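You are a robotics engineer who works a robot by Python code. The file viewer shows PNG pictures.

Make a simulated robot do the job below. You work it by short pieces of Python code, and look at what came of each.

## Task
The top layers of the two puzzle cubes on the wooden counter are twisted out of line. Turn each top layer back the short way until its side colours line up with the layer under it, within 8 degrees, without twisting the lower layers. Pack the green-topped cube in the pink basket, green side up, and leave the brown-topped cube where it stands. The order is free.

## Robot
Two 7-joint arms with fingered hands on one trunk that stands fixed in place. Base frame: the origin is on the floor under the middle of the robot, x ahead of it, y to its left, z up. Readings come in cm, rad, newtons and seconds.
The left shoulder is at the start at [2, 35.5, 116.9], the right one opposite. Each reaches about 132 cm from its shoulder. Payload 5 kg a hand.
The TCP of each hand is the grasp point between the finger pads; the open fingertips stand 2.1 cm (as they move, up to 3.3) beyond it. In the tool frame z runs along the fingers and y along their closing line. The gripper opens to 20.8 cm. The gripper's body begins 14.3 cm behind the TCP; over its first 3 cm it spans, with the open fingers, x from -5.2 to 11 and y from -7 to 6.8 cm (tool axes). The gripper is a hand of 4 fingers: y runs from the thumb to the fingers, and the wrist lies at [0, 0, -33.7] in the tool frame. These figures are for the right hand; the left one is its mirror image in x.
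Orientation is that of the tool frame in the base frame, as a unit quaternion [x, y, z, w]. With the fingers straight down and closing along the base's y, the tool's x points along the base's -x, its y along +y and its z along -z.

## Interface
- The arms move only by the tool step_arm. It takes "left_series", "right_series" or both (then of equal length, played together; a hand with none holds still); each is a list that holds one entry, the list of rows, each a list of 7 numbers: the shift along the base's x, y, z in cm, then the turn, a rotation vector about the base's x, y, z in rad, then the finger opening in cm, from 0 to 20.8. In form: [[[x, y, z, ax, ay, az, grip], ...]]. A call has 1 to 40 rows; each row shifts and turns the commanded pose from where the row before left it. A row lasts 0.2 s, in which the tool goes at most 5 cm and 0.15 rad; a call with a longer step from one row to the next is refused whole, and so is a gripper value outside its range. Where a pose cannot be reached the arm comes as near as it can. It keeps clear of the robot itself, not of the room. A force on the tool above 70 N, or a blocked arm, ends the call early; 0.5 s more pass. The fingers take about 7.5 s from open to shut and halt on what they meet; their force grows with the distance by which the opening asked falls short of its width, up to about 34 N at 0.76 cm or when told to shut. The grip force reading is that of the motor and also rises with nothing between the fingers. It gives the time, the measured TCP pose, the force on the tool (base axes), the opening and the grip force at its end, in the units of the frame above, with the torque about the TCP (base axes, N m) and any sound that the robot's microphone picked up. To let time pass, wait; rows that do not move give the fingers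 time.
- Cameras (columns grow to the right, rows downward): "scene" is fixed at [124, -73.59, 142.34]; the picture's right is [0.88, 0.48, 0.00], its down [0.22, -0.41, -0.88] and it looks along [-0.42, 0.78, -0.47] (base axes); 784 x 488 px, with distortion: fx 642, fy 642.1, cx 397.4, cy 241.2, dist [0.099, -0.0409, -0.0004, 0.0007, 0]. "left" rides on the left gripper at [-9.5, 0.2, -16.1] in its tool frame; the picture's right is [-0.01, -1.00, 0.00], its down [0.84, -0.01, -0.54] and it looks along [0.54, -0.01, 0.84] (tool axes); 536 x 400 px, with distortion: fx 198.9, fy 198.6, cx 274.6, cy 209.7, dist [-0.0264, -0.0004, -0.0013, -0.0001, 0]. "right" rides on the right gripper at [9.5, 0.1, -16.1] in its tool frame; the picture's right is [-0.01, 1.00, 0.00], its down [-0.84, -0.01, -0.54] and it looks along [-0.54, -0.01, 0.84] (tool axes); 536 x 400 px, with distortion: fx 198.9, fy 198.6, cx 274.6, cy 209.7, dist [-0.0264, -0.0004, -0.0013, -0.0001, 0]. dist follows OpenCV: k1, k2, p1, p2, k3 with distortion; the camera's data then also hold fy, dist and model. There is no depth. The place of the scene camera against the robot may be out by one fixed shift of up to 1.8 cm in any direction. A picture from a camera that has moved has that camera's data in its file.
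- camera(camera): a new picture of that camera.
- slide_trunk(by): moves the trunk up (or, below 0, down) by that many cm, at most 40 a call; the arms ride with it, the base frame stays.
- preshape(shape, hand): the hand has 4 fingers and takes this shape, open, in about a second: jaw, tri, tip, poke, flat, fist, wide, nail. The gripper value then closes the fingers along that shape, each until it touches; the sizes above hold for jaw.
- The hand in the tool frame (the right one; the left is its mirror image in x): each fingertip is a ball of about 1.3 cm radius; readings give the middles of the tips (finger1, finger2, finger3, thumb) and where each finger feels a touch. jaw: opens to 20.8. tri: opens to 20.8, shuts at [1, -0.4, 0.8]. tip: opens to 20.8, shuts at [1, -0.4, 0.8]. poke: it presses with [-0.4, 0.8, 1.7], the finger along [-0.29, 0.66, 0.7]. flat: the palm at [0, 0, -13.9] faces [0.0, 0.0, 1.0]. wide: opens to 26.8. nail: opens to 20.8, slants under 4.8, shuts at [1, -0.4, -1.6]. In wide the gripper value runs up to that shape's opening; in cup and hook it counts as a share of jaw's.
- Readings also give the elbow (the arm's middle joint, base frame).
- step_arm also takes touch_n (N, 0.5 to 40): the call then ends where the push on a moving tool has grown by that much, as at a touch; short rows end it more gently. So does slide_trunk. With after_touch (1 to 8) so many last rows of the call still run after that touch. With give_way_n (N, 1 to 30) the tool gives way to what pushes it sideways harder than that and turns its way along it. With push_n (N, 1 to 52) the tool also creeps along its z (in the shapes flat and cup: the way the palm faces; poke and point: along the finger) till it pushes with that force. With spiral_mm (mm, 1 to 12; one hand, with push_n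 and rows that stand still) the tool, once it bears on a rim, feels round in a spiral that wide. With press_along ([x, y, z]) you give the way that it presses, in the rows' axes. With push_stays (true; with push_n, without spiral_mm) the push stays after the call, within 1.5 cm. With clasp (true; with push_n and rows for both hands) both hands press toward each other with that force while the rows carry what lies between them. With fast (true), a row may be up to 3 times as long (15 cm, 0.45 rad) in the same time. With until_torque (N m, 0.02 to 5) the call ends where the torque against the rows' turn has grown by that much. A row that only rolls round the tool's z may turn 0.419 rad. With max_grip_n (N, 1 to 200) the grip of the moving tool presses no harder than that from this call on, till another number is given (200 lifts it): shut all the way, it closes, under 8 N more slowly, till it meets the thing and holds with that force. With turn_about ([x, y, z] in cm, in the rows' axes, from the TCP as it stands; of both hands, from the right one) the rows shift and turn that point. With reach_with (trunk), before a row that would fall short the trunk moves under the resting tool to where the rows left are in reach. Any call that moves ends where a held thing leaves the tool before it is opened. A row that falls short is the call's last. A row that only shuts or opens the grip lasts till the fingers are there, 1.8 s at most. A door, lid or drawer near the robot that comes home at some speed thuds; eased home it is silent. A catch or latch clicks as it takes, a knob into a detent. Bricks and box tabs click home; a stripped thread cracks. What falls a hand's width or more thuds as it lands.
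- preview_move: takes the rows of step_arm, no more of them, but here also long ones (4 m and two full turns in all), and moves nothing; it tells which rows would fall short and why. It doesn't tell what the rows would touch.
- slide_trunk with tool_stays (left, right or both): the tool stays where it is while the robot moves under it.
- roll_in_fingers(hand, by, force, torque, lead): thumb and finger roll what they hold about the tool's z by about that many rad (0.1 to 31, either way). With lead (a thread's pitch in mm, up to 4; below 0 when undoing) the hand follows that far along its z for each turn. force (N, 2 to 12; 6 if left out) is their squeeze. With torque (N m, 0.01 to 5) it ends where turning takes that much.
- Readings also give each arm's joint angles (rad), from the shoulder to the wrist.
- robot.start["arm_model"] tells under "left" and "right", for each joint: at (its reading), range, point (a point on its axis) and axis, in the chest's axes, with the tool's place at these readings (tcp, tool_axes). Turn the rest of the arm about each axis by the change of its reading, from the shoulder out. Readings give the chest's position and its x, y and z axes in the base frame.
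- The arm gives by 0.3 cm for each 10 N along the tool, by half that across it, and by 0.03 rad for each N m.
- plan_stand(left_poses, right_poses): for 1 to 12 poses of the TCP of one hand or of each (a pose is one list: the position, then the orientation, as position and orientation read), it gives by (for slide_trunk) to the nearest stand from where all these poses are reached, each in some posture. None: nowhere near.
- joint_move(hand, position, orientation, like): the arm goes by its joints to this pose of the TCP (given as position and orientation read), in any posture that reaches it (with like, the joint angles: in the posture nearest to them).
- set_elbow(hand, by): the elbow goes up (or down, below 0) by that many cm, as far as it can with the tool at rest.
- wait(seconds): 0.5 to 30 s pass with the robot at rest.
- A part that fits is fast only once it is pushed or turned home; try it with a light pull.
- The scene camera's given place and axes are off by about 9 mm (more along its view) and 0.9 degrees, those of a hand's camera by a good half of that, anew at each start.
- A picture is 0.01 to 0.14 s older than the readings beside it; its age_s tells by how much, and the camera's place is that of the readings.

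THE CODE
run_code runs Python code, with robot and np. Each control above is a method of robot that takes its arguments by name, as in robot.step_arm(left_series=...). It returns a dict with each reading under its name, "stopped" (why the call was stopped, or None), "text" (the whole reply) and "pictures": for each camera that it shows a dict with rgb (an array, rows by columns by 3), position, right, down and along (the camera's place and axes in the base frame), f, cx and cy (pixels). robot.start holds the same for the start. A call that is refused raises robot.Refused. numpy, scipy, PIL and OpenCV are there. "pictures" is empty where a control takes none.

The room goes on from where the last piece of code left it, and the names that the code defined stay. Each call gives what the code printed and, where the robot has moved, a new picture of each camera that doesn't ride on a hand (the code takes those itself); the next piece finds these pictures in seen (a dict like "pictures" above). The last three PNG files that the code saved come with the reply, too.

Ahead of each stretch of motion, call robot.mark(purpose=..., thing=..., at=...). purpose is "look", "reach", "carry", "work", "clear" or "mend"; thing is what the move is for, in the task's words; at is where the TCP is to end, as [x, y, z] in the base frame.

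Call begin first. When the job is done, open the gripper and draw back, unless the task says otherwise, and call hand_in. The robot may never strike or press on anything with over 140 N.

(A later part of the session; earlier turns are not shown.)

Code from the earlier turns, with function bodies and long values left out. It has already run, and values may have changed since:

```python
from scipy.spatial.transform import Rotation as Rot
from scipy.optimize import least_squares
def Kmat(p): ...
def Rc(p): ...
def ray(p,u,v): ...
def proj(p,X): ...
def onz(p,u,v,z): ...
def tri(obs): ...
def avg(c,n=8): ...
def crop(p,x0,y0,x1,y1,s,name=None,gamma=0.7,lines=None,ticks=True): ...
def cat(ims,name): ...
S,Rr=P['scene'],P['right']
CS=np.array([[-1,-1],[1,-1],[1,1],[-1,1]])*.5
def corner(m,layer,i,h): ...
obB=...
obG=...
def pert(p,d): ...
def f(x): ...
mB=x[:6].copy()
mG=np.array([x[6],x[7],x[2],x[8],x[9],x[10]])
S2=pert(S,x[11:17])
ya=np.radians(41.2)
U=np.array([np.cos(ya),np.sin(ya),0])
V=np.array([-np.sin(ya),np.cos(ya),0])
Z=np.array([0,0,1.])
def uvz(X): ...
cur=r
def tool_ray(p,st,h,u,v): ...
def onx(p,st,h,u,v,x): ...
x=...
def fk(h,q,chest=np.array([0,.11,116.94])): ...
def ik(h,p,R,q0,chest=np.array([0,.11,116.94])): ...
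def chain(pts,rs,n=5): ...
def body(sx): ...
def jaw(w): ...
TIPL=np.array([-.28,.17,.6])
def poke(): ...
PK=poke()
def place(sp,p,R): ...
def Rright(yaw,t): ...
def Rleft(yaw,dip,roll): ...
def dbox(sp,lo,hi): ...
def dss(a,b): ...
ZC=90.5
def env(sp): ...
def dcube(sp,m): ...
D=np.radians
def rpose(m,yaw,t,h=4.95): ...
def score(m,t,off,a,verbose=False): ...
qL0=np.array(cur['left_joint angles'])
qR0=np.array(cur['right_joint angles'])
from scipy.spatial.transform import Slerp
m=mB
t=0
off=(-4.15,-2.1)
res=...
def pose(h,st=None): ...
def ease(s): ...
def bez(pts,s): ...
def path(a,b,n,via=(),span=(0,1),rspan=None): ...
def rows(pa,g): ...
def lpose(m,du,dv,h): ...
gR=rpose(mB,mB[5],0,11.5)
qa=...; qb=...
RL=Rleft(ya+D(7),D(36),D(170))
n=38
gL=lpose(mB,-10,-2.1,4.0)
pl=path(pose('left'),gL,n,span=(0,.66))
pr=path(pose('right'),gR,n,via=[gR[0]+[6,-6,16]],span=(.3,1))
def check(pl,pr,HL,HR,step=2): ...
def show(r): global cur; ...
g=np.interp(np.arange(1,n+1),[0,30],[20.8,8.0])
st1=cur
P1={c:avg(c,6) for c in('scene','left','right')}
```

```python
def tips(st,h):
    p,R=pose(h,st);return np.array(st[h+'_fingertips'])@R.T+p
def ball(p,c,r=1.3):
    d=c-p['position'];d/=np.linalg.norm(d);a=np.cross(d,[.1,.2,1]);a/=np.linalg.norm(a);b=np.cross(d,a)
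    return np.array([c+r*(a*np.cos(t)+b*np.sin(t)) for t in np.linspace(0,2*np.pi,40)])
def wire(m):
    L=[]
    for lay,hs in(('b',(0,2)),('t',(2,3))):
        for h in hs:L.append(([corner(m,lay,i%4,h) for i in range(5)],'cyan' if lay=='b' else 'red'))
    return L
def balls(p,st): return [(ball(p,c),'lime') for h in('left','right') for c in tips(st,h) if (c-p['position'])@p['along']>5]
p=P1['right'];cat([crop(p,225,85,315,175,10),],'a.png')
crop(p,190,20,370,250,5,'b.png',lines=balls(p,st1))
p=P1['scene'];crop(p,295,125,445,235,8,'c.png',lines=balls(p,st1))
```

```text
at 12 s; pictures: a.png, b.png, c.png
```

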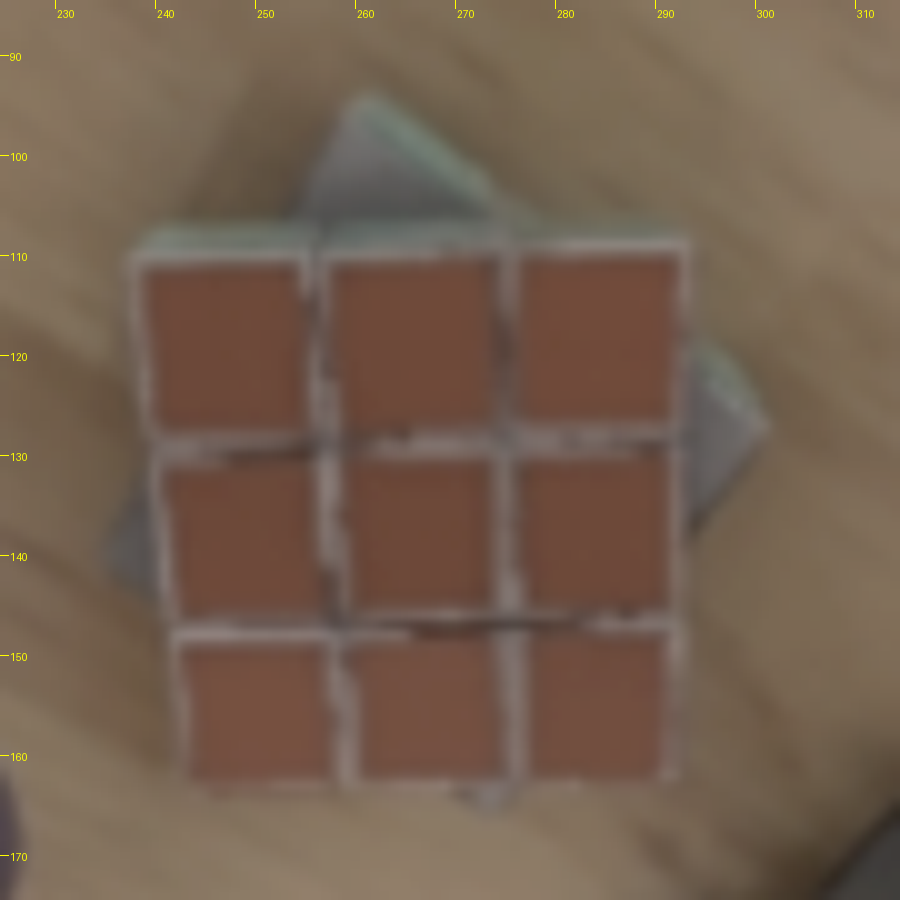

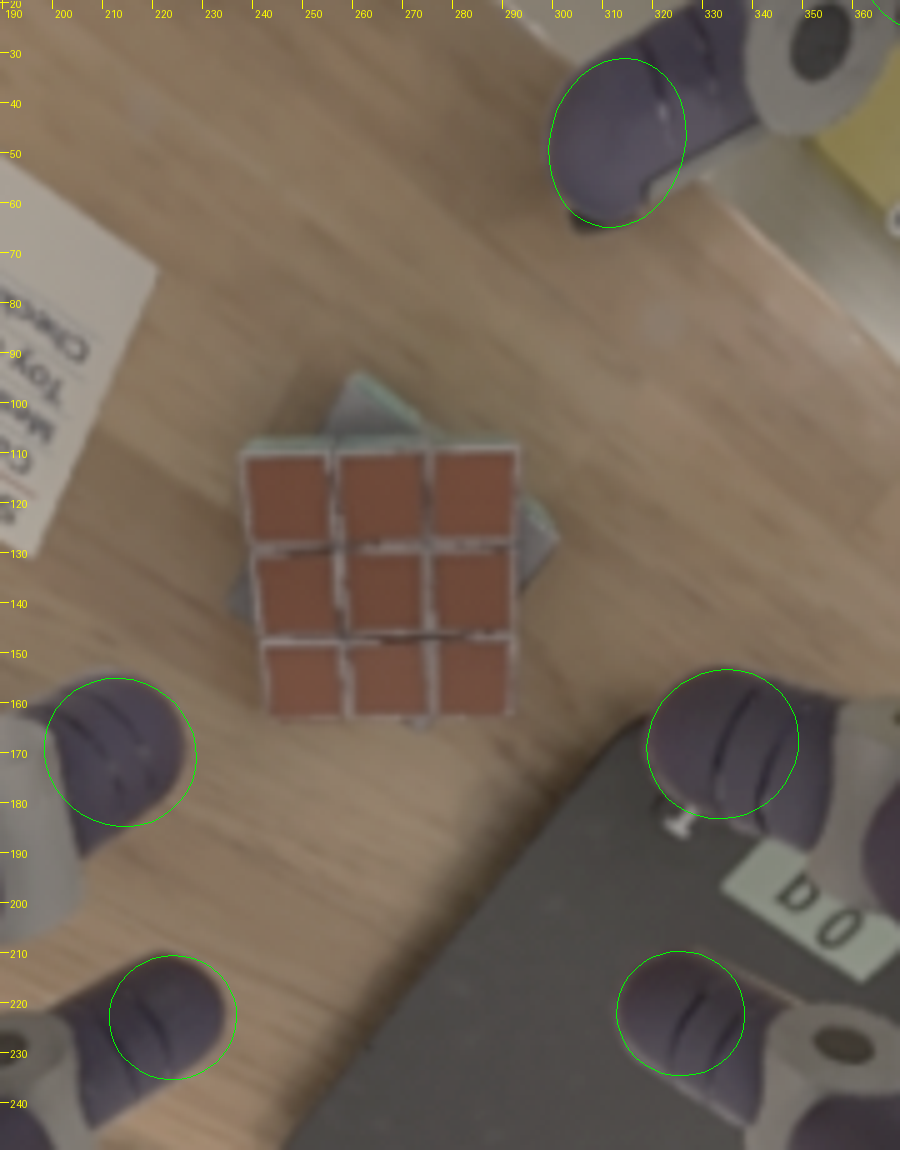

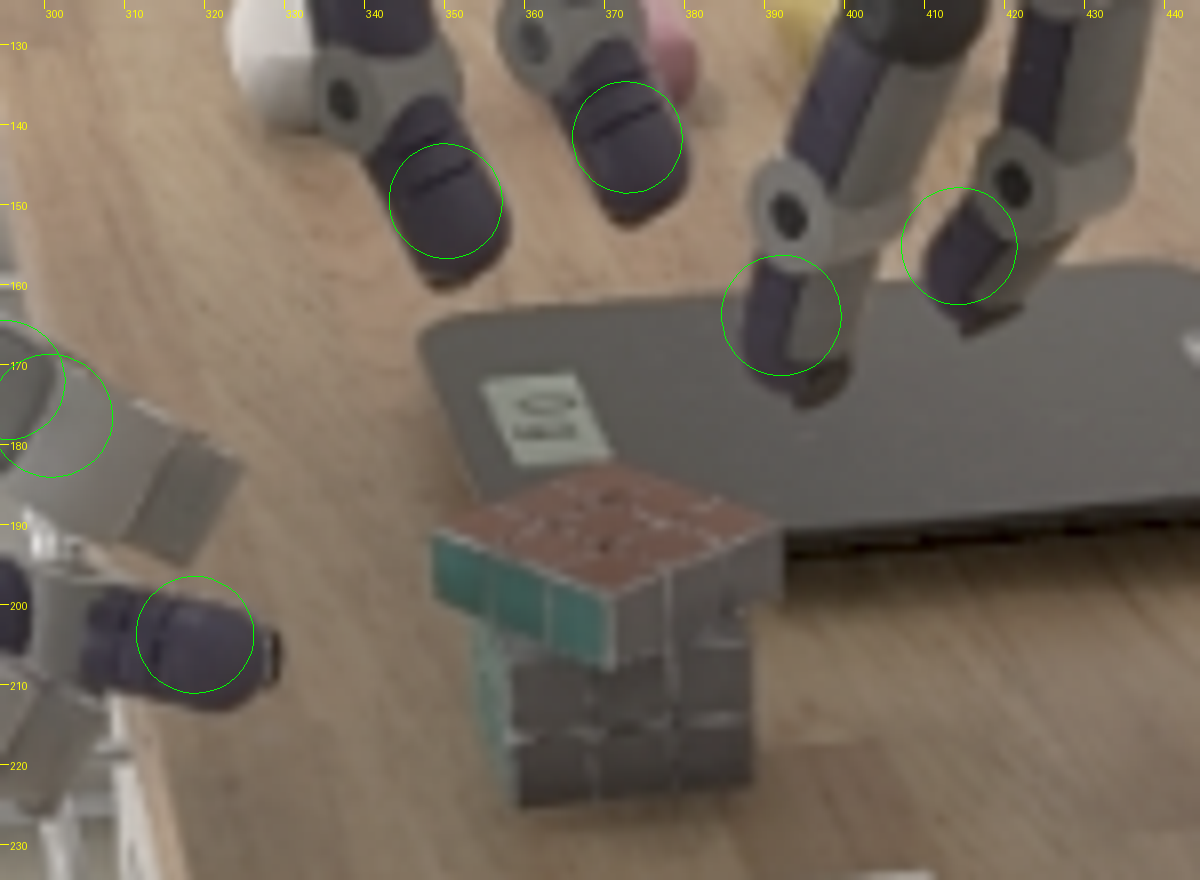

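```python
def hcam(p,d):
    Rm=Rc(p).T;return pert(p,np.r_[Rm@d[:3],Rm@d[3:]])
R1=P1['right']
obB1=obB+[(R1,'t',0,3,237.3,109.8),(R1,'t',3,3,293.7,108.5),(R1,'t',2,3,292.5,163.2),(R1,'t',1,3,243,164),(R1,'b',0,2,260.7,94.5),(R1,'b',3,2,301.7,127.3),(R1,'b',1,2,234.5,140.5),(R1,'b',2,2,273.5,166.3)]
pts=[]
T=np.r_[tips(st1,'right'),tips(st1,'left')[3:]]
for X,o in zip(T,[(.3,-.3),(-.2,0),(-1.1,-.2),(-1.2,-.3),(-.3,-.3)]):pts.append((R1,X,proj(R1,X)[0]+o,.8))
for X,o in zip(T,[(1.5,2.3),(1.2,2.5),(2.1,1.7),(2.1,2),(2.2,2)]):pts.append((S,X,proj(S,X)[0]+o,.7))
T=np.r_[tips(robot.start,'right'),tips(robot.start,'left')]
for X,o,sg in zip(T,[(221.5,68),(261.5,73.5),(76.5,130),(26.5,118.5),(297,54),(272,51),(180.5,75.5),(208,80.5)],[2]*4+[1]*4):pts.append((S,X,np.array(o),sg))
def f(x):
    mB=x[:6];mG=[x[6],x[7],x[2],x[8],x[9],x[10]];o=[]
    cam={id(S):pert(S,x[11:17]),id(Rr):hcam(Rr,x[17:23]),id(R1):hcam(R1,x[17:23])}
    for m,ob in((mB,obB1),(mG,obG)):
        for q in ob:o.append((proj(cam[id(q[0])],corner(m,*q[1:4]))[0]-q[4:])/.6)
    for p,X,uv,sg in pts:o.append((proj(cam[id(p)],X)[0]-uv)/sg)
    o+= [x[11:14]/1.,x[14:17]/.01,x[17:20]/.3,x[20:23]/.006]
    return np.concatenate(o)
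r=least_squares(f,x);x=r.x;sd=np.sqrt(np.diag(np.linalg.inv(r.jac.T@r.jac)))
mB=x[:6].copy();mG=np.array([x[6],x[7],x[2],x[8],x[9],x[10]]);dS,dR=x[11:17].copy(),x[17:23].copy()
print(mB[:4],np.degrees(mB[4:]),mG[:4],np.degrees(mG[4:]),dS[:3],np.degrees(dS[3:]),dR[:3],np.degrees(dR[3:]),r.cost,sd[:11]);print(r.fun)
S2=pert(S,dS)
p=hcam(R1,dR)
print('scale corner',[uvz(tri([(S2,*a),(p,*b)])[0]) for a,b in(((468,185),(243,254)),((443,156),(313,288)))])
crop(P1['left'],0,100,320,240,4,'a.png',lines=wire(mB)+wire(mG)+balls(P1['left'],st1))
```

```text
Traceback (most recent call last):
  File "code15", line 20, in <module>
    r=least_squares(f,x);x=r.x;sd=np.sqrt(np.diag(np.linalg.inv(r.jac.T@r.jac)))
  File "code15", line 13, in f
    mB=x[:6];mG=[x[6],x[7],x[2],x[8],x[9],x[10]];o=[]
                 ~^^^
IndexError: index 6 is out of bounds for axis 0 with size 1
at 12 s; pictures: none, as the robot has not moved
```

```python
x=np.r_[mB,mG[[0,1,3,4,5]],np.zeros(12)]
r=least_squares(f,x);x=r.x;sd=np.sqrt(np.diag(np.linalg.inv(r.jac.T@r.jac)))
mB=x[:6].copy();mG=np.array([x[6],x[7],x[2],x[8],x[9],x[10]]);dS,dR=x[11:17].copy(),x[17:23].copy()
print(mB[:4],np.degrees(mB[4:]),mG[:4],np.degrees(mG[4:]),dS[:3],np.degrees(dS[3:]),dR[:3],np.degrees(dR[3:]),r.cost,sd[:11]);print(r.fun)
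S2=pert(S,dS)
p=hcam(R1,dR)
print('scale corner',[uvz(tri([(S2,*a),(p,*b)])[0]) for a,b in(((468,185),(243,254)),((443,156),(313,288)),((359,182.5),(333,197)))])
crop(P1['left'],0,100,320,240,4,'a.png',lines=wire(mB)+wire(mG)+balls(P1['left'],st1))
```

```text
[67.94 17.89 91.02  5.56] [39.77 75.6 ] [86.88 -4.06 91.02  5.54] [41.56 75.65] [-0.75  0.48 -1.45] [ 0.49  0.62 -0.11] [ 0.26 -0.16  0.13] [-0.47 -0.61 -0.12] 30.816805402605898 [0.04 0.04 0.08 0.03 0.01 0.01 0.08 0.08 0.04 0.02 0.01]
[ 0.48  0.18 -0.51 -0.22  0.2  -0.81 -0.05 -0.38 -1.24  0.76  0.7   0.33 -0.07  0.23 -0.04 -1.32 -1.7   1.14  0.52  0.07  0.43  0.33 -1.16 -0.54 -0.87  0.49
  1.15 -0.52  0.67  0.04 -0.08  0.07 -0.48 -0.9   0.82 -0.87 -1.19  1.79  0.09  0.52 -0.1  -0.26  0.41  0.03 -0.46  0.83 -0.9  -0.17 -0.27  0.07 -0.55 -0.31
  0.35  0.6   0.54  0.08  0.28 -2.12  0.14  0.44  0.34  0.25 -0.44 -0.44 -0.22  0.19 -0.39  1.5   0.72  0.45 -0.49  0.19  0.19  0.2   0.64  0.08  0.1   0.21
  0.65 -2.44  0.57  0.21  1.16 -0.08  0.73  0.38  0.59 -0.06 -0.48  1.34 -0.03  0.58 -0.09  0.53  0.15 -0.2   0.95  0.61 -0.65 -0.24 -0.59 -0.31 -0.05 -0.37
 -0.42 -0.88 -0.75  0.48 -1.45  0.85  1.08 -0.19  0.88 -0.54  0.42 -1.36 -1.76 -0.35]
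scale corner [array([ 83.78, -23.66,  92.47]), array([83.51, -7.41, 93.09]), array([ 64.03, -18.82,  93.43])]
at 12 s; pictures: a.png
```

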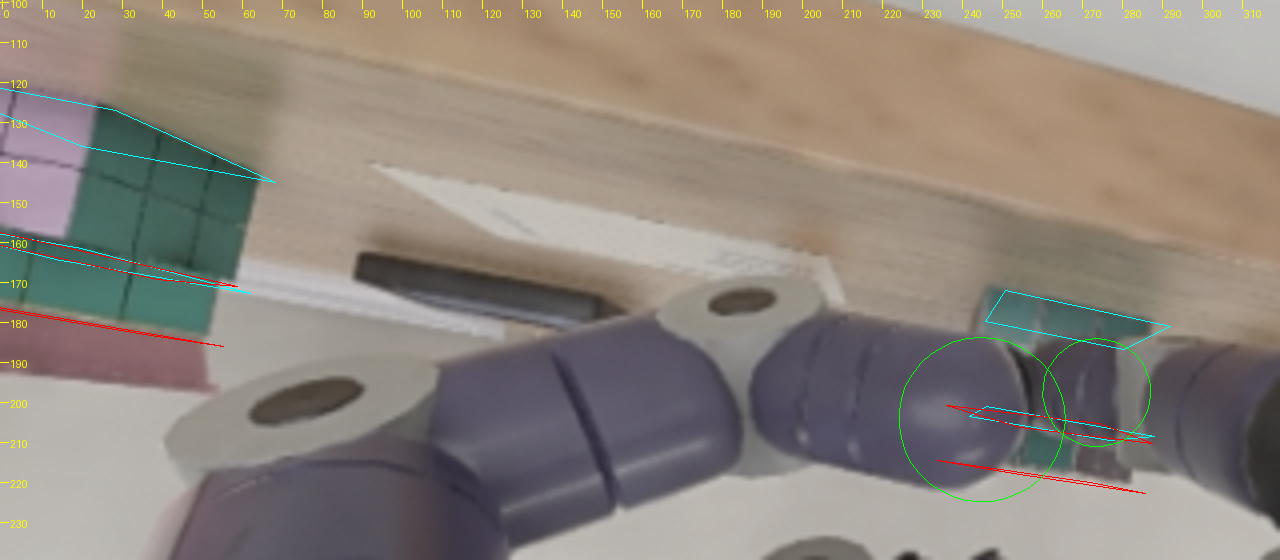

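```python
ZC=90.95
def env(sp): return dict(counter=dbox(sp,[52,-105,0],[120,60,ZC]),scale=dbox(sp,[61,-24,0],[85,-6,ZC+2.2]),basket=dbox(sp,[62.5,-95,0],[84,-67.7,ZC+8.3]))
TIPL=np.array(cur['left_fingertips'][3]);PIN=np.array([2.91,0,.86])
def lpose(m,du,dv,h):
    a=m[4];return np.array([m[0]+du*np.cos(a)-dv*np.sin(a),m[1]+du*np.sin(a)+dv*np.cos(a),ZC+h])-RL@TIPL,RL
gR=rpose(mB,mB[5],0,5.0);gL=lpose(mB,-4.9,-2.2,2.4);n=10
pl=path(pose('left'),gL,n,via=[gL[0]-2*U]);pr=path(pose('right'),gR,n,via=[gR[0]+[0,0,4.5]])
check(pl,pr,PK,jaw(7.6),5)
pv=robot.preview_move(left_series=rows(pl,0),right_series=rows(pr,7.4))['text'];print(pv)
if pv.startswith('every row'):
    robot.mark(purpose='reach',thing='brown-topped cube',at=[float(v) for v in gR[0]])
    show(robot.step_arm(left_series=rows(pl,0),right_series=rows(pr,7.4),touch_n=5))
    st2=cur;P2={c:avg(c,6) for c in('scene','left','right')}
    p=hcam(P2['right'],dR);crop(p,190,60,370,250,5,'b.png',lines=balls(p,cur)+wire(mB))
    p=pert(P2['scene'],dS);crop(p,295,135,445,245,8,'c.png',lines=balls(p,cur))
```

```text
hands 8.0 arms 4.1 envL 2.2 envR 4.0 [ 2.17 -0.09 -2.11  1.96 -1.58  1.71 -1.84] 0.0 [ 1.9  -0.23 -1.64  0.97 -1.23  1.63  1.45] 0.0
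hands 5.0 arms 3.8 envL 1.3 envR 1.9 [ 2.15 -0.08 -2.14  1.93 -1.61  1.69 -1.87] 0.0 [ 1.88 -0.2  -1.65  1.02 -1.24  1.61  1.47] 0.0
hands 2.5 arms 2.7 envL 0.9 envR -0.3 [ 2.15 -0.06 -2.16  1.91 -1.63  1.67 -1.9 ] 0.0 [ 1.84 -0.18 -1.68  1.07 -1.26  1.56  1.48] 0.0
every row is in reach
left fingertips at the last pose, as now bent (base frame): [[63.1, 6.9, 94.9], [64.6, 10.1, 99.5], [61.7, 12.2, 99.0], [65.7, 13.2, 93.4]]
right fingertips at the last pose, as now bent (base frame): [[62.7, 19.1, 95.8], [64.2, 24.7, 95.8], [74.4, 22.1, 95.8], [73.0, 16.5, 95.8]]
clock: 14.8
left_position: [65.31, 12.74, 93.79]
left_orientation: [0.778, 0.433, 0.429, -0.15]
left_force: [-1.1, -0.1, 0.0]
left_torque: [0.0, 0.0, -0.03]
left_grip_width: 0.0
left_finger_force: 0.1
left_shape: poke
left_fingertips: [[-2.87, 1.8, -5.22], [2.85, 1.77, -5.31], [2.9, -1.83, -5.26], [-0.06, -0.01, 0.78]]
left_joint angles: [2.149, -0.058, -2.157, 1.915, -1.637, 1.672, -1.901]
left_elbow: [45.52, 29.56, 142.83]
right_position: [68.52, 20.59, 96.78]
right_orientation: [-0.613, 0.79, 0.0, -0.001]
right_force: [-0.1, -0.5, -1.2]
right_torque: [-0.02, -0.01, -0.02]
right_grip_width: 7.41
right_finger_force: 0.0
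right_shape: jaw
right_fingertips: [[2.89, 4.98, 0.81], [-2.89, 5.04, 0.84], [-2.91, -5.0, 0.77], [2.89, -4.92, 0.85]]
right_joint angles: [1.843, -0.183, -1.679, 1.068, -1.262, 1.566, 1.489]
right_elbow: [49.9, -22.52, 129.83]
left joints allow a turn about the tool's z of: [1.047, -4.887]
right joints allow a turn about the tool's z of: [1.571, -4.363]
chest position: [-0.0, 0.12, 116.89]
at 15 s; pictures: scene, b.png, c.png
```

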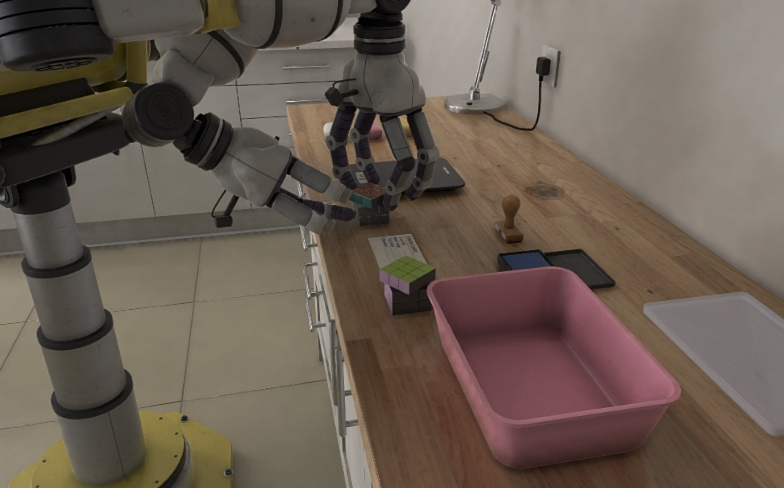

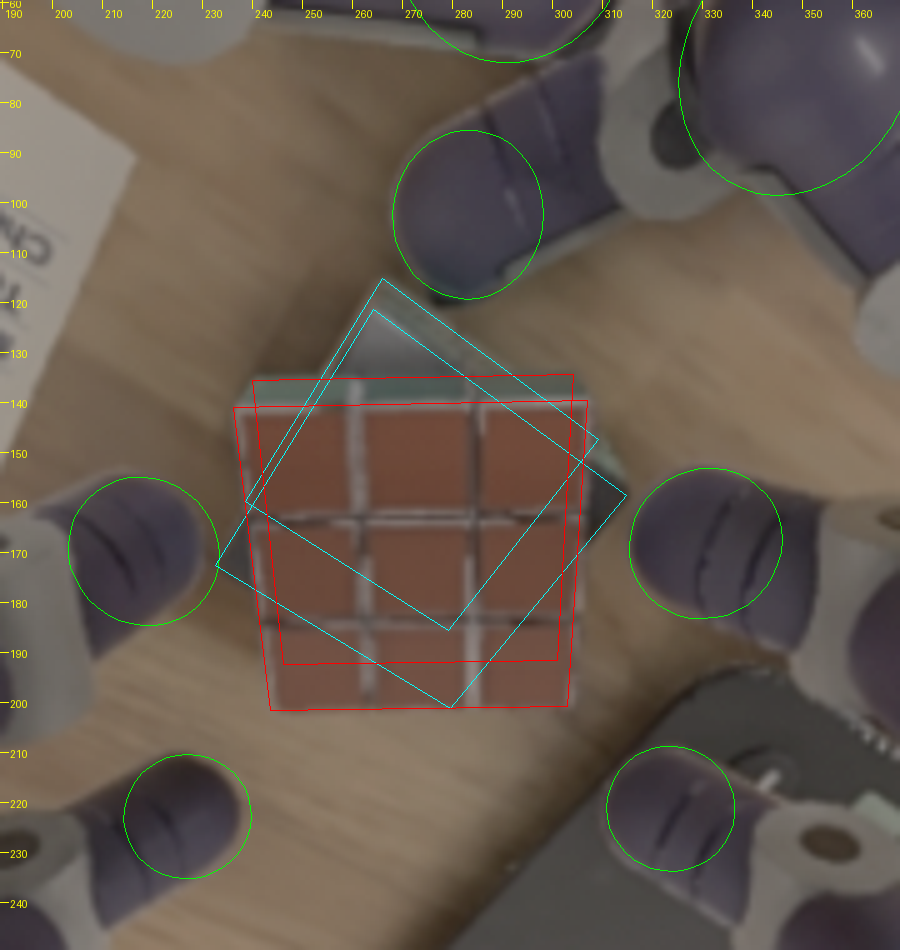

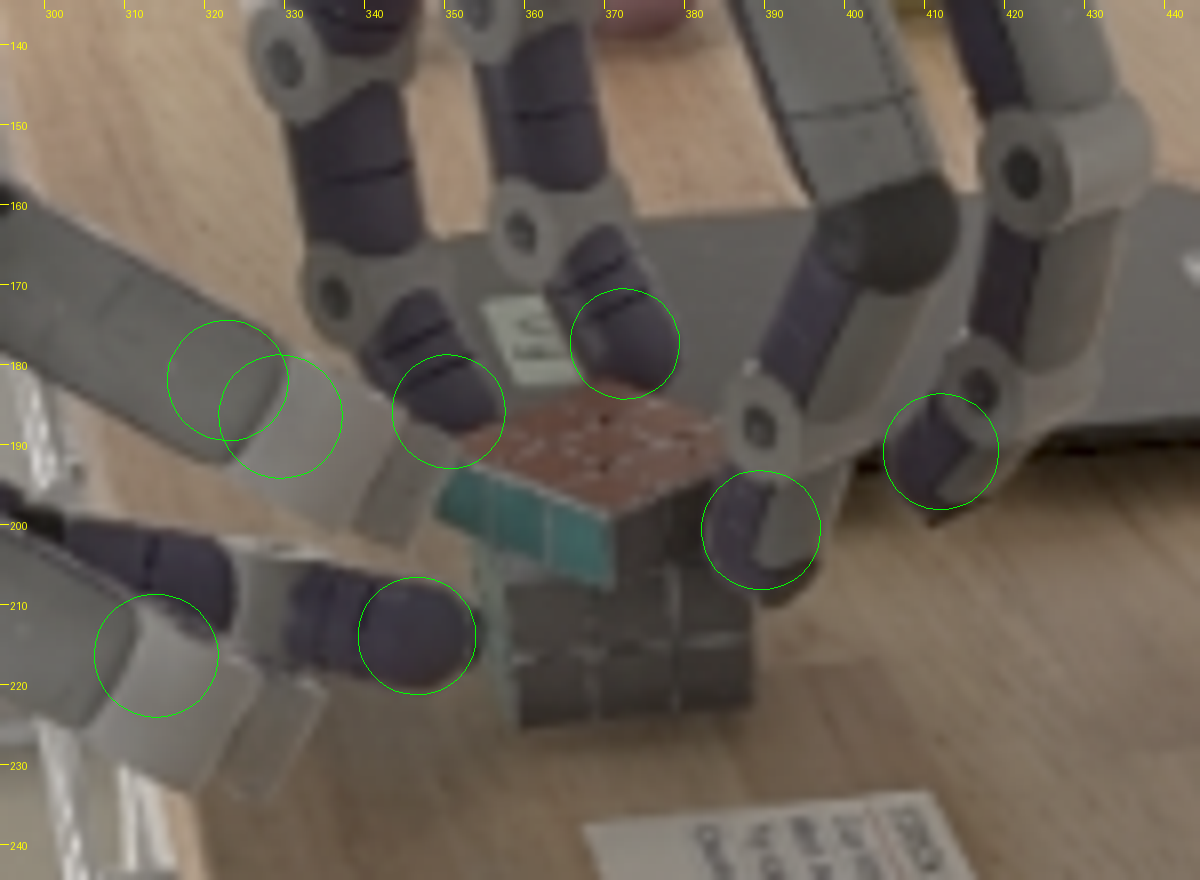

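```python
gL2=lpose(mB,-4.22,-2.2,2.4);pl=path(gL,gL2,5);gL=gL2
robot.mark(purpose='reach',thing='brown-topped cube',at=[float(v) for v in gR[0]])
show(robot.step_arm(left_series=rows(pl,0),right_series=rows([gR]*6,[6.8,6.2,5.7,5.2,4.7]),max_grip_n=20))
def look(m,names=('b.png','c.png'),sc=(295,135,445,245)):
    global Q
    Q={c:avg(c,6) for c in('scene','left','right')};Q['right']=hcam(Q['right'],dR);Q['scene']=pert(Q['scene'],dS)
    crop(Q['right'],200,80,350,230,6,names[0],lines=wire(m) if m is not None else None)
    crop(Q['scene'],*sc,8,names[1])
look(mB)
```

```text
clock: 16.5
left_position: [65.86, 13.0, 93.91]
left_orientation: [0.778, 0.433, 0.429, -0.15]
left_force: [0.0, 0.4, 0.3]
left_torque: [-0.01, -0.03, 0.01]
left_grip_width: 0.0
left_finger_force: 0.2
left_shape: poke
left_fingertips: [[-2.87, 1.8, -5.22], [2.85, 1.77, -5.31], [2.9, -1.83, -5.26], [-0.06, -0.01, 0.78]]
left_joint angles: [2.149, -0.049, -2.162, 1.913, -1.644, 1.669, -1.911]
left_elbow: [45.84, 29.64, 142.69]
right_position: [68.53, 20.59, 96.78]
right_orientation: [-0.613, 0.79, 0.0, 0.0]
right_force: [0.3, 0.4, 0.6]
right_torque: [0.02, 0.01, 0.02]
right_grip_width: 4.61
right_finger_force: 11.7
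right_shape: jaw
right_fingertips: [[2.81, 3.68, 0.7], [-2.83, 1.19, 0.02], [-2.9, -1.19, 0.05], [2.88, -3.8, 0.76]]
right_touch: [[2.97, 2.7, 0.77], -, -, [2.87, -2.75, 0.78]]
right_joint angles: [1.843, -0.183, -1.679, 1.068, -1.264, 1.566, 1.489]
right_elbow: [49.9, -22.52, 129.83]
left joints allow a turn about the tool's z of: [1.047, -4.887]
right joints allow a turn about the tool's z of: [1.571, -4.363]
chest position: [0.01, 0.11, 116.89]
at 16 s; pictures: scene, b.png, c.png
```

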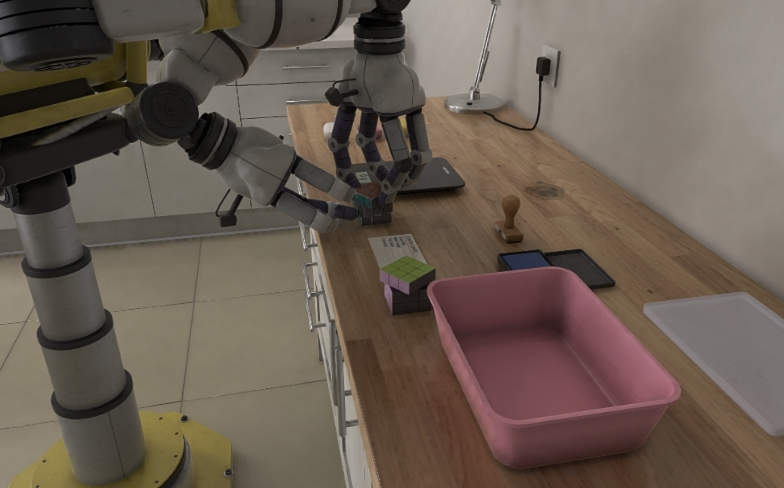

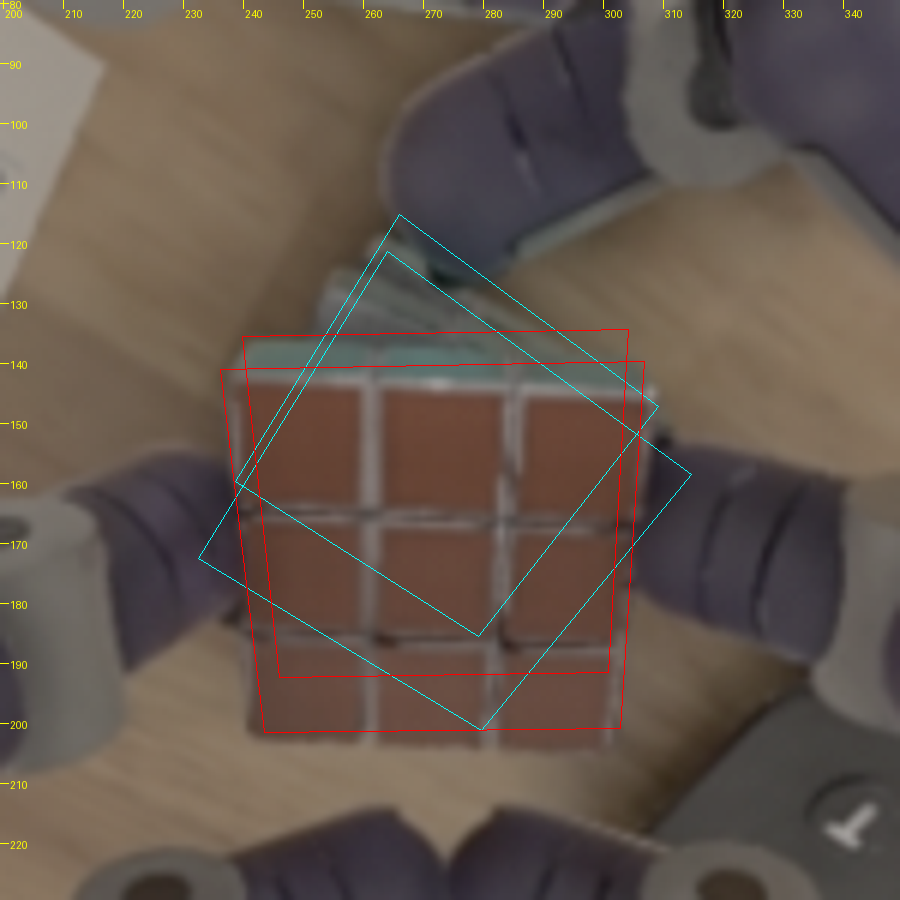

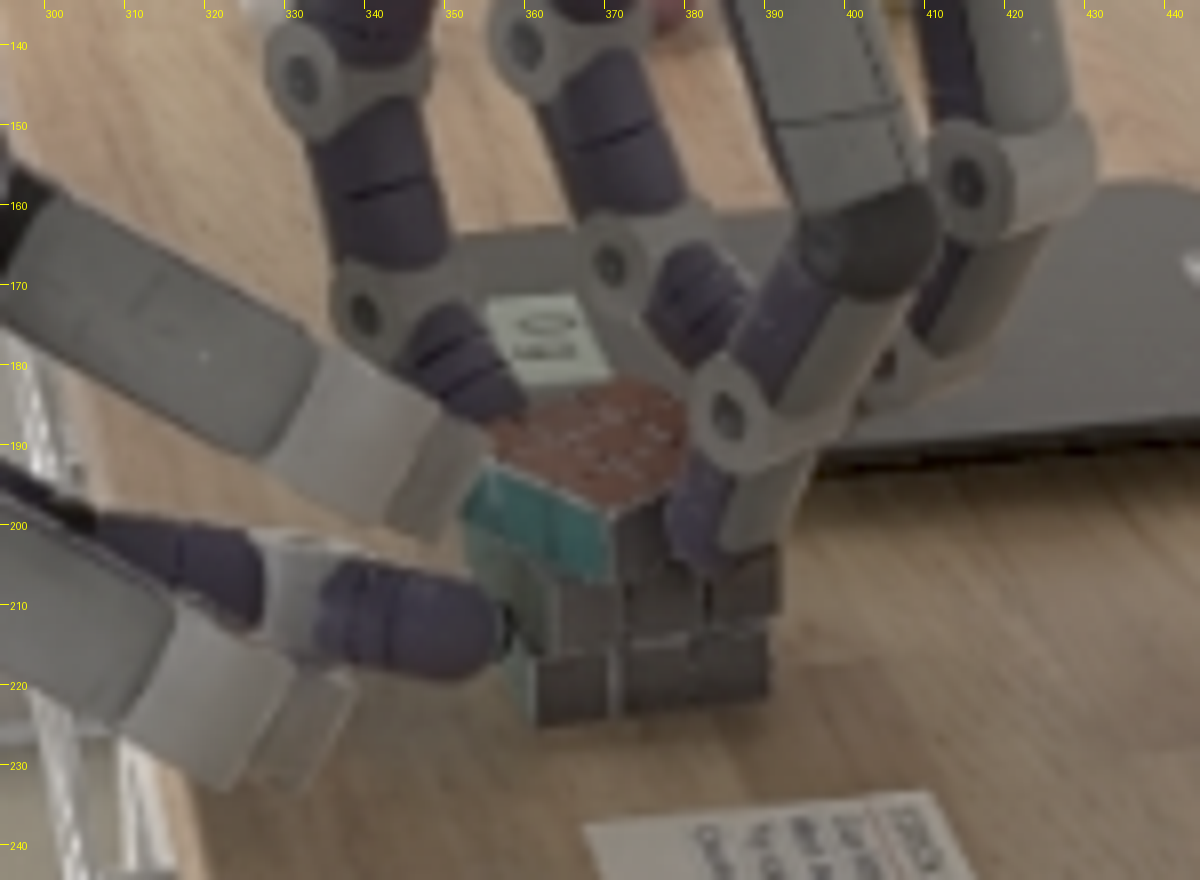

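```python
Q3=dict(Q);st3=cur
Q3['right']=hcam(avg('right',16),dR);Q3['scene']=pert(avg('scene',16),dS)
crop(Q3['right'],225,105,325,215,10,'a.png',gamma=.5)
crop(Q3['scene'],340,175,400,235,16,'b.png',gamma=.5)
crop(Q3['left'],200,140,340,260,7,'c.png',gamma=.6)
```

```text
at 16 s; pictures: a.png, b.png, c.png
```

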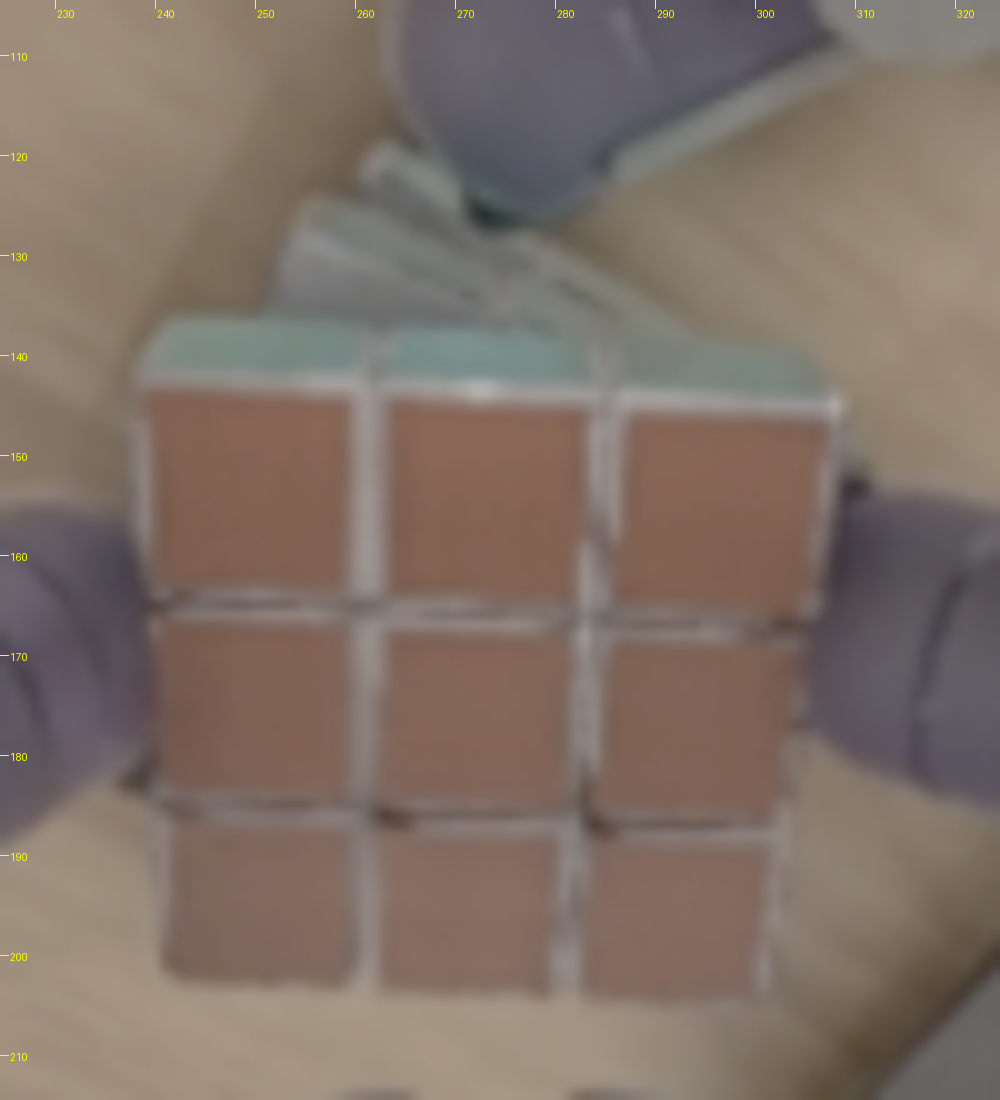

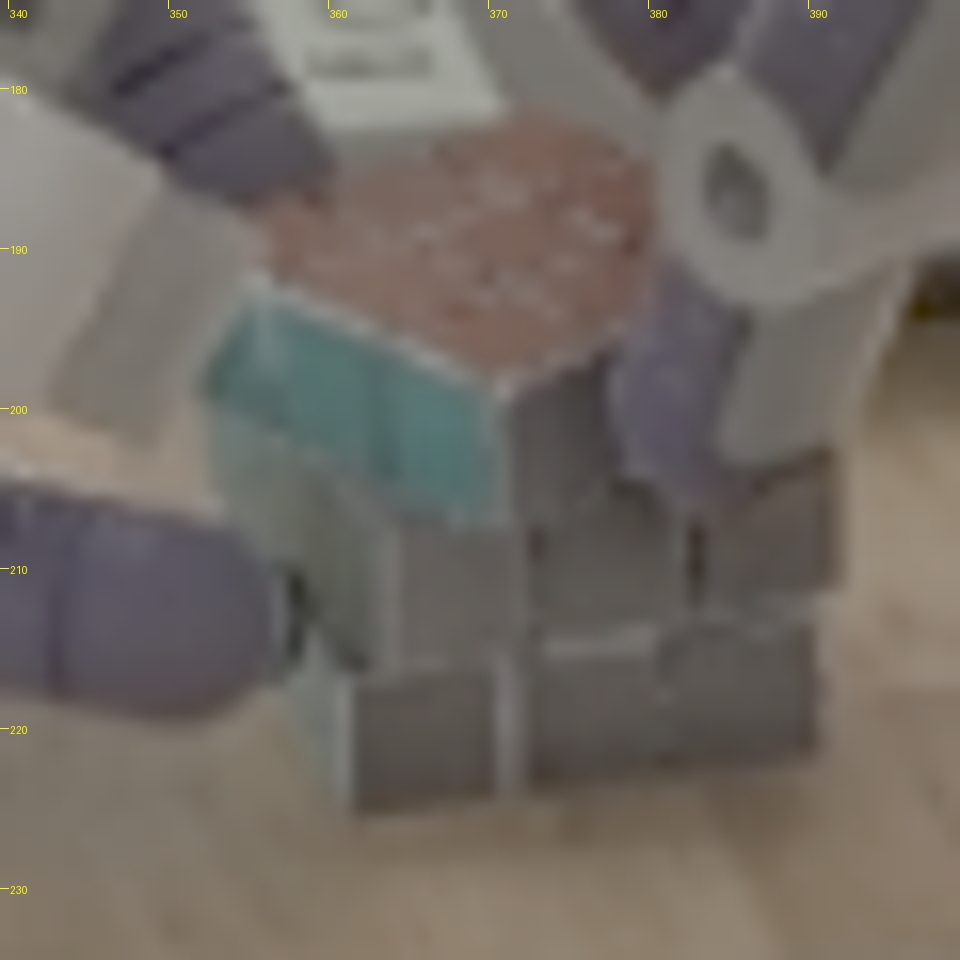

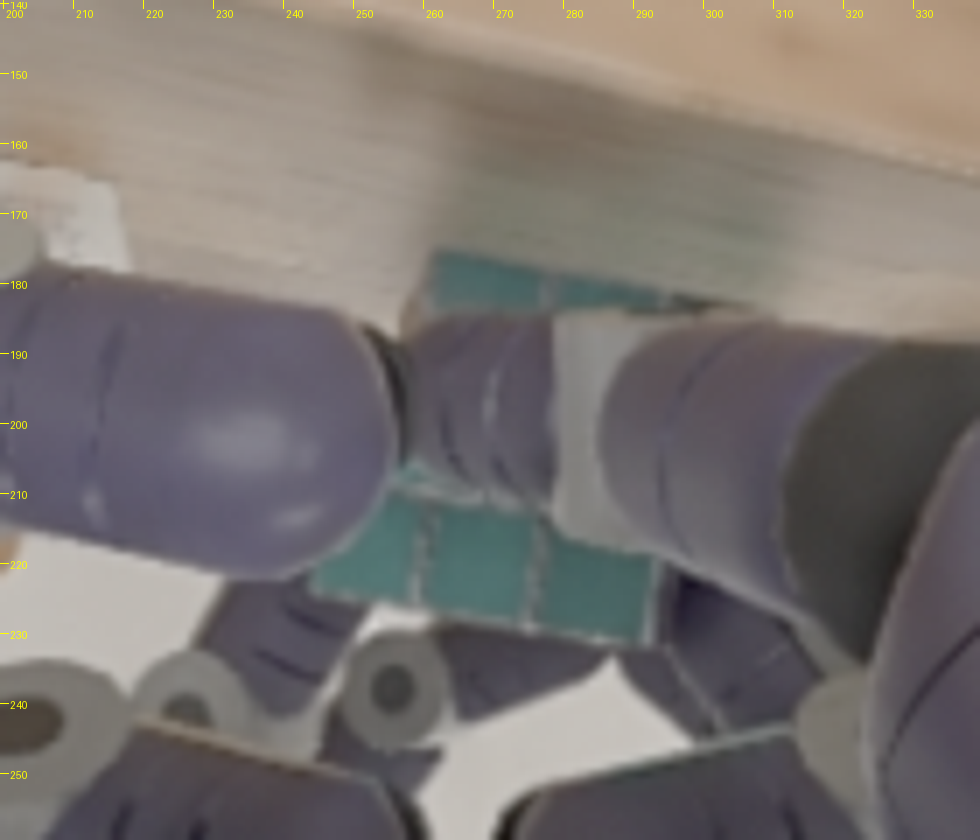

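```python
def c3(M,l,i,h):
    x,y,z0,s=M[:4];a=M[4+l];c=(CS[i] if np.isscalar(i) else np.array(i))*s
    return np.array([x+c[0]*np.cos(a)-c[1]*np.sin(a),y+c[0]*np.sin(a)+c[1]*np.cos(a),z0+h*s/3])
def wire3(M): return [([c3(M,l,i%4,h) for i in range(5)],col) for l,col in enumerate(('cyan','yellow','red')) for h in(l,l+1)]
def fit3(ob,M0,edges=()):
    def f(M):
        o=[(proj(p,c3(M,l,i,h))[0]-[u,v])/.5 for p,l,i,h,u,v in ob]
        for p,l,i,j,h,u,v in edges:
            a,b=proj(p,[c3(M,l,i,h),c3(M,l,j,h)]);e=(b-a)/np.linalg.norm(b-a);w=np.array([u,v])-a;o.append([(e[0]*w[1]-e[1]*w[0])/.5])
        return np.concatenate(o+[[(M[2]-M0[2])/.1,(M[3]-M0[3])/.04],(M[4:]-M0[4:])/1.])
    r=least_squares(f,M0);print(r.x[:4],np.degrees(r.x[4:]),'cost',round(r.cost,1));return r.x
a,b=Q3['right'],Q3['scene']
ob=[(a,2,0,3,237.3,142.3),(a,2,3,3,309.3,144.7),(a,2,2,3,302,204.8),(a,2,1,3,240.3,202.7),(a,1,0,2,254,127),(a,1,0,1,255.3,123.8),(a,1,1,2,236.3,183),(a,1,3,2,312,152.5),(a,0,0,1,261.3,121),(a,0,0,0,262.5,118.2)]
ob2=[(b,0,0,0,361.1,225.4),(b,0,1,0,390.9,221.7),(b,1,0,1,363.6,216.7),(b,1,1,1,392.2,211.5),(b,2,0,3,371.1,198.9)]
M0=np.r_[mB[:4],mB[4],mB[4],mB[5]]
fit3(ob,M0,[(a,0,0,3,0,293.5,138)]);MB=fit3(ob+ob2,M0,[(a,0,0,3,0,293.5,138)])
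print(tips(cur,'right'),tips(cur,'left'))
d=tips(cur,'left')[3]-MB[:3];print(np.hypot(*d[:2]),np.degrees(np.arctan2(d[1],d[0])))
```

```text
[68.03 18.1  91.08  5.6 ] [44.4  52.62 72.39] cost 11.7
[68.04 18.1  91.07  5.59] [44.39 52.61 72.49] cost 15.4
[[64.27 18.78 96.08]
 [68.08 23.63 96.76]
 [70.4  23.1  96.73]
 [71.5  16.86 96.02]] [[63.76  7.23 94.93]
 [65.16 10.31 99.54]
 [62.3  12.46 99.06]
 [66.26 13.45 93.4 ]]
4.986089210599614 -110.93232050565216
at 16 s; pictures: none, as the robot has not moved
```

```python
def turn(g,c,ang,n,span=(0,1)):
    o=[]
    for i in range(n+1):
        R=Rot.from_rotvec([0,0,ang*ease((i/n-span[0])/(span[1]-span[0]))]).as_matrix();c3_=np.array([c[0],c[1],0]);o.append((R@(g[0]-c3_)+c3_,R@g[1]))
    return o
n=12
gL2=(gL[0]+.12*U-.5*Z,gL[1]);pl=path(gL,gL2,n,span=(0,.25));gL=gL2
pr=turn(pose('right'),MB,D(-17),n,span=(.1,1))
robot.mark(purpose='work',thing='top layer of the brown-topped cube',at=[float(v) for v in pr[-1][0]])
show(robot.step_arm(left_series=rows(pl,0),right_series=rows(pr,4.7)))
def look():
    global Q
    Q={c:avg(c,12) for c in('scene','right')};Q['right']=hcam(Q['right'],dR);Q['scene']=pert(Q['scene'],dS)
    crop(Q['right'],225,105,325,215,10,'a.png',gamma=.5)
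    crop(Q['scene'],340,175,400,235,16,'b.png',gamma=.5)
look()
```

```text
clock: 19.4
left_position: [65.85, 13.23, 93.29]
left_orientation: [0.778, 0.433, 0.429, -0.15]
left_force: [-0.3, 0.1, -0.4]
left_torque: [-0.01, 0.04, 0.0]
left_grip_width: 0.0
left_finger_force: 0.0
left_shape: poke
left_fingertips: [[-2.87, 1.8, -5.22], [2.85, 1.77, -5.31], [2.9, -1.83, -5.26], [-0.06, -0.01, 0.78]]
left_joint angles: [2.142, -0.051, -2.169, 1.915, -1.649, 1.665, -1.904]
left_elbow: [45.79, 29.98, 142.63]
right_position: [69.27, 20.28, 96.79]
right_orientation: [-0.491, 0.871, -0.002, -0.001]
right_force: [-0.8, 0.9, 2.6]
right_torque: [-0.01, 0.05, 0.0]
right_grip_width: 4.79
right_finger_force: 3.0
right_shape: jaw
right_fingertips: [[2.87, 3.86, 0.87], [-2.9, 3.32, 0.79], [-2.89, -3.31, 0.84], [2.86, -3.88, 0.91]]
right_touch: [[2.95, 2.72, 0.89], -, -, [2.85, -2.83, 0.84]]
right_joint angles: [1.861, -0.188, -1.714, 1.047, -1.229, 1.55, 1.756]
right_elbow: [49.23, -22.41, 130.41]
left joints allow a turn about the tool's z of: [1.047, -4.887]
right joints allow a turn about the tool's z of: [1.222, -4.712]
chest position: [-0.0, 0.11, 116.96]
at 19 s; pictures: scene, a.png, b.png
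```

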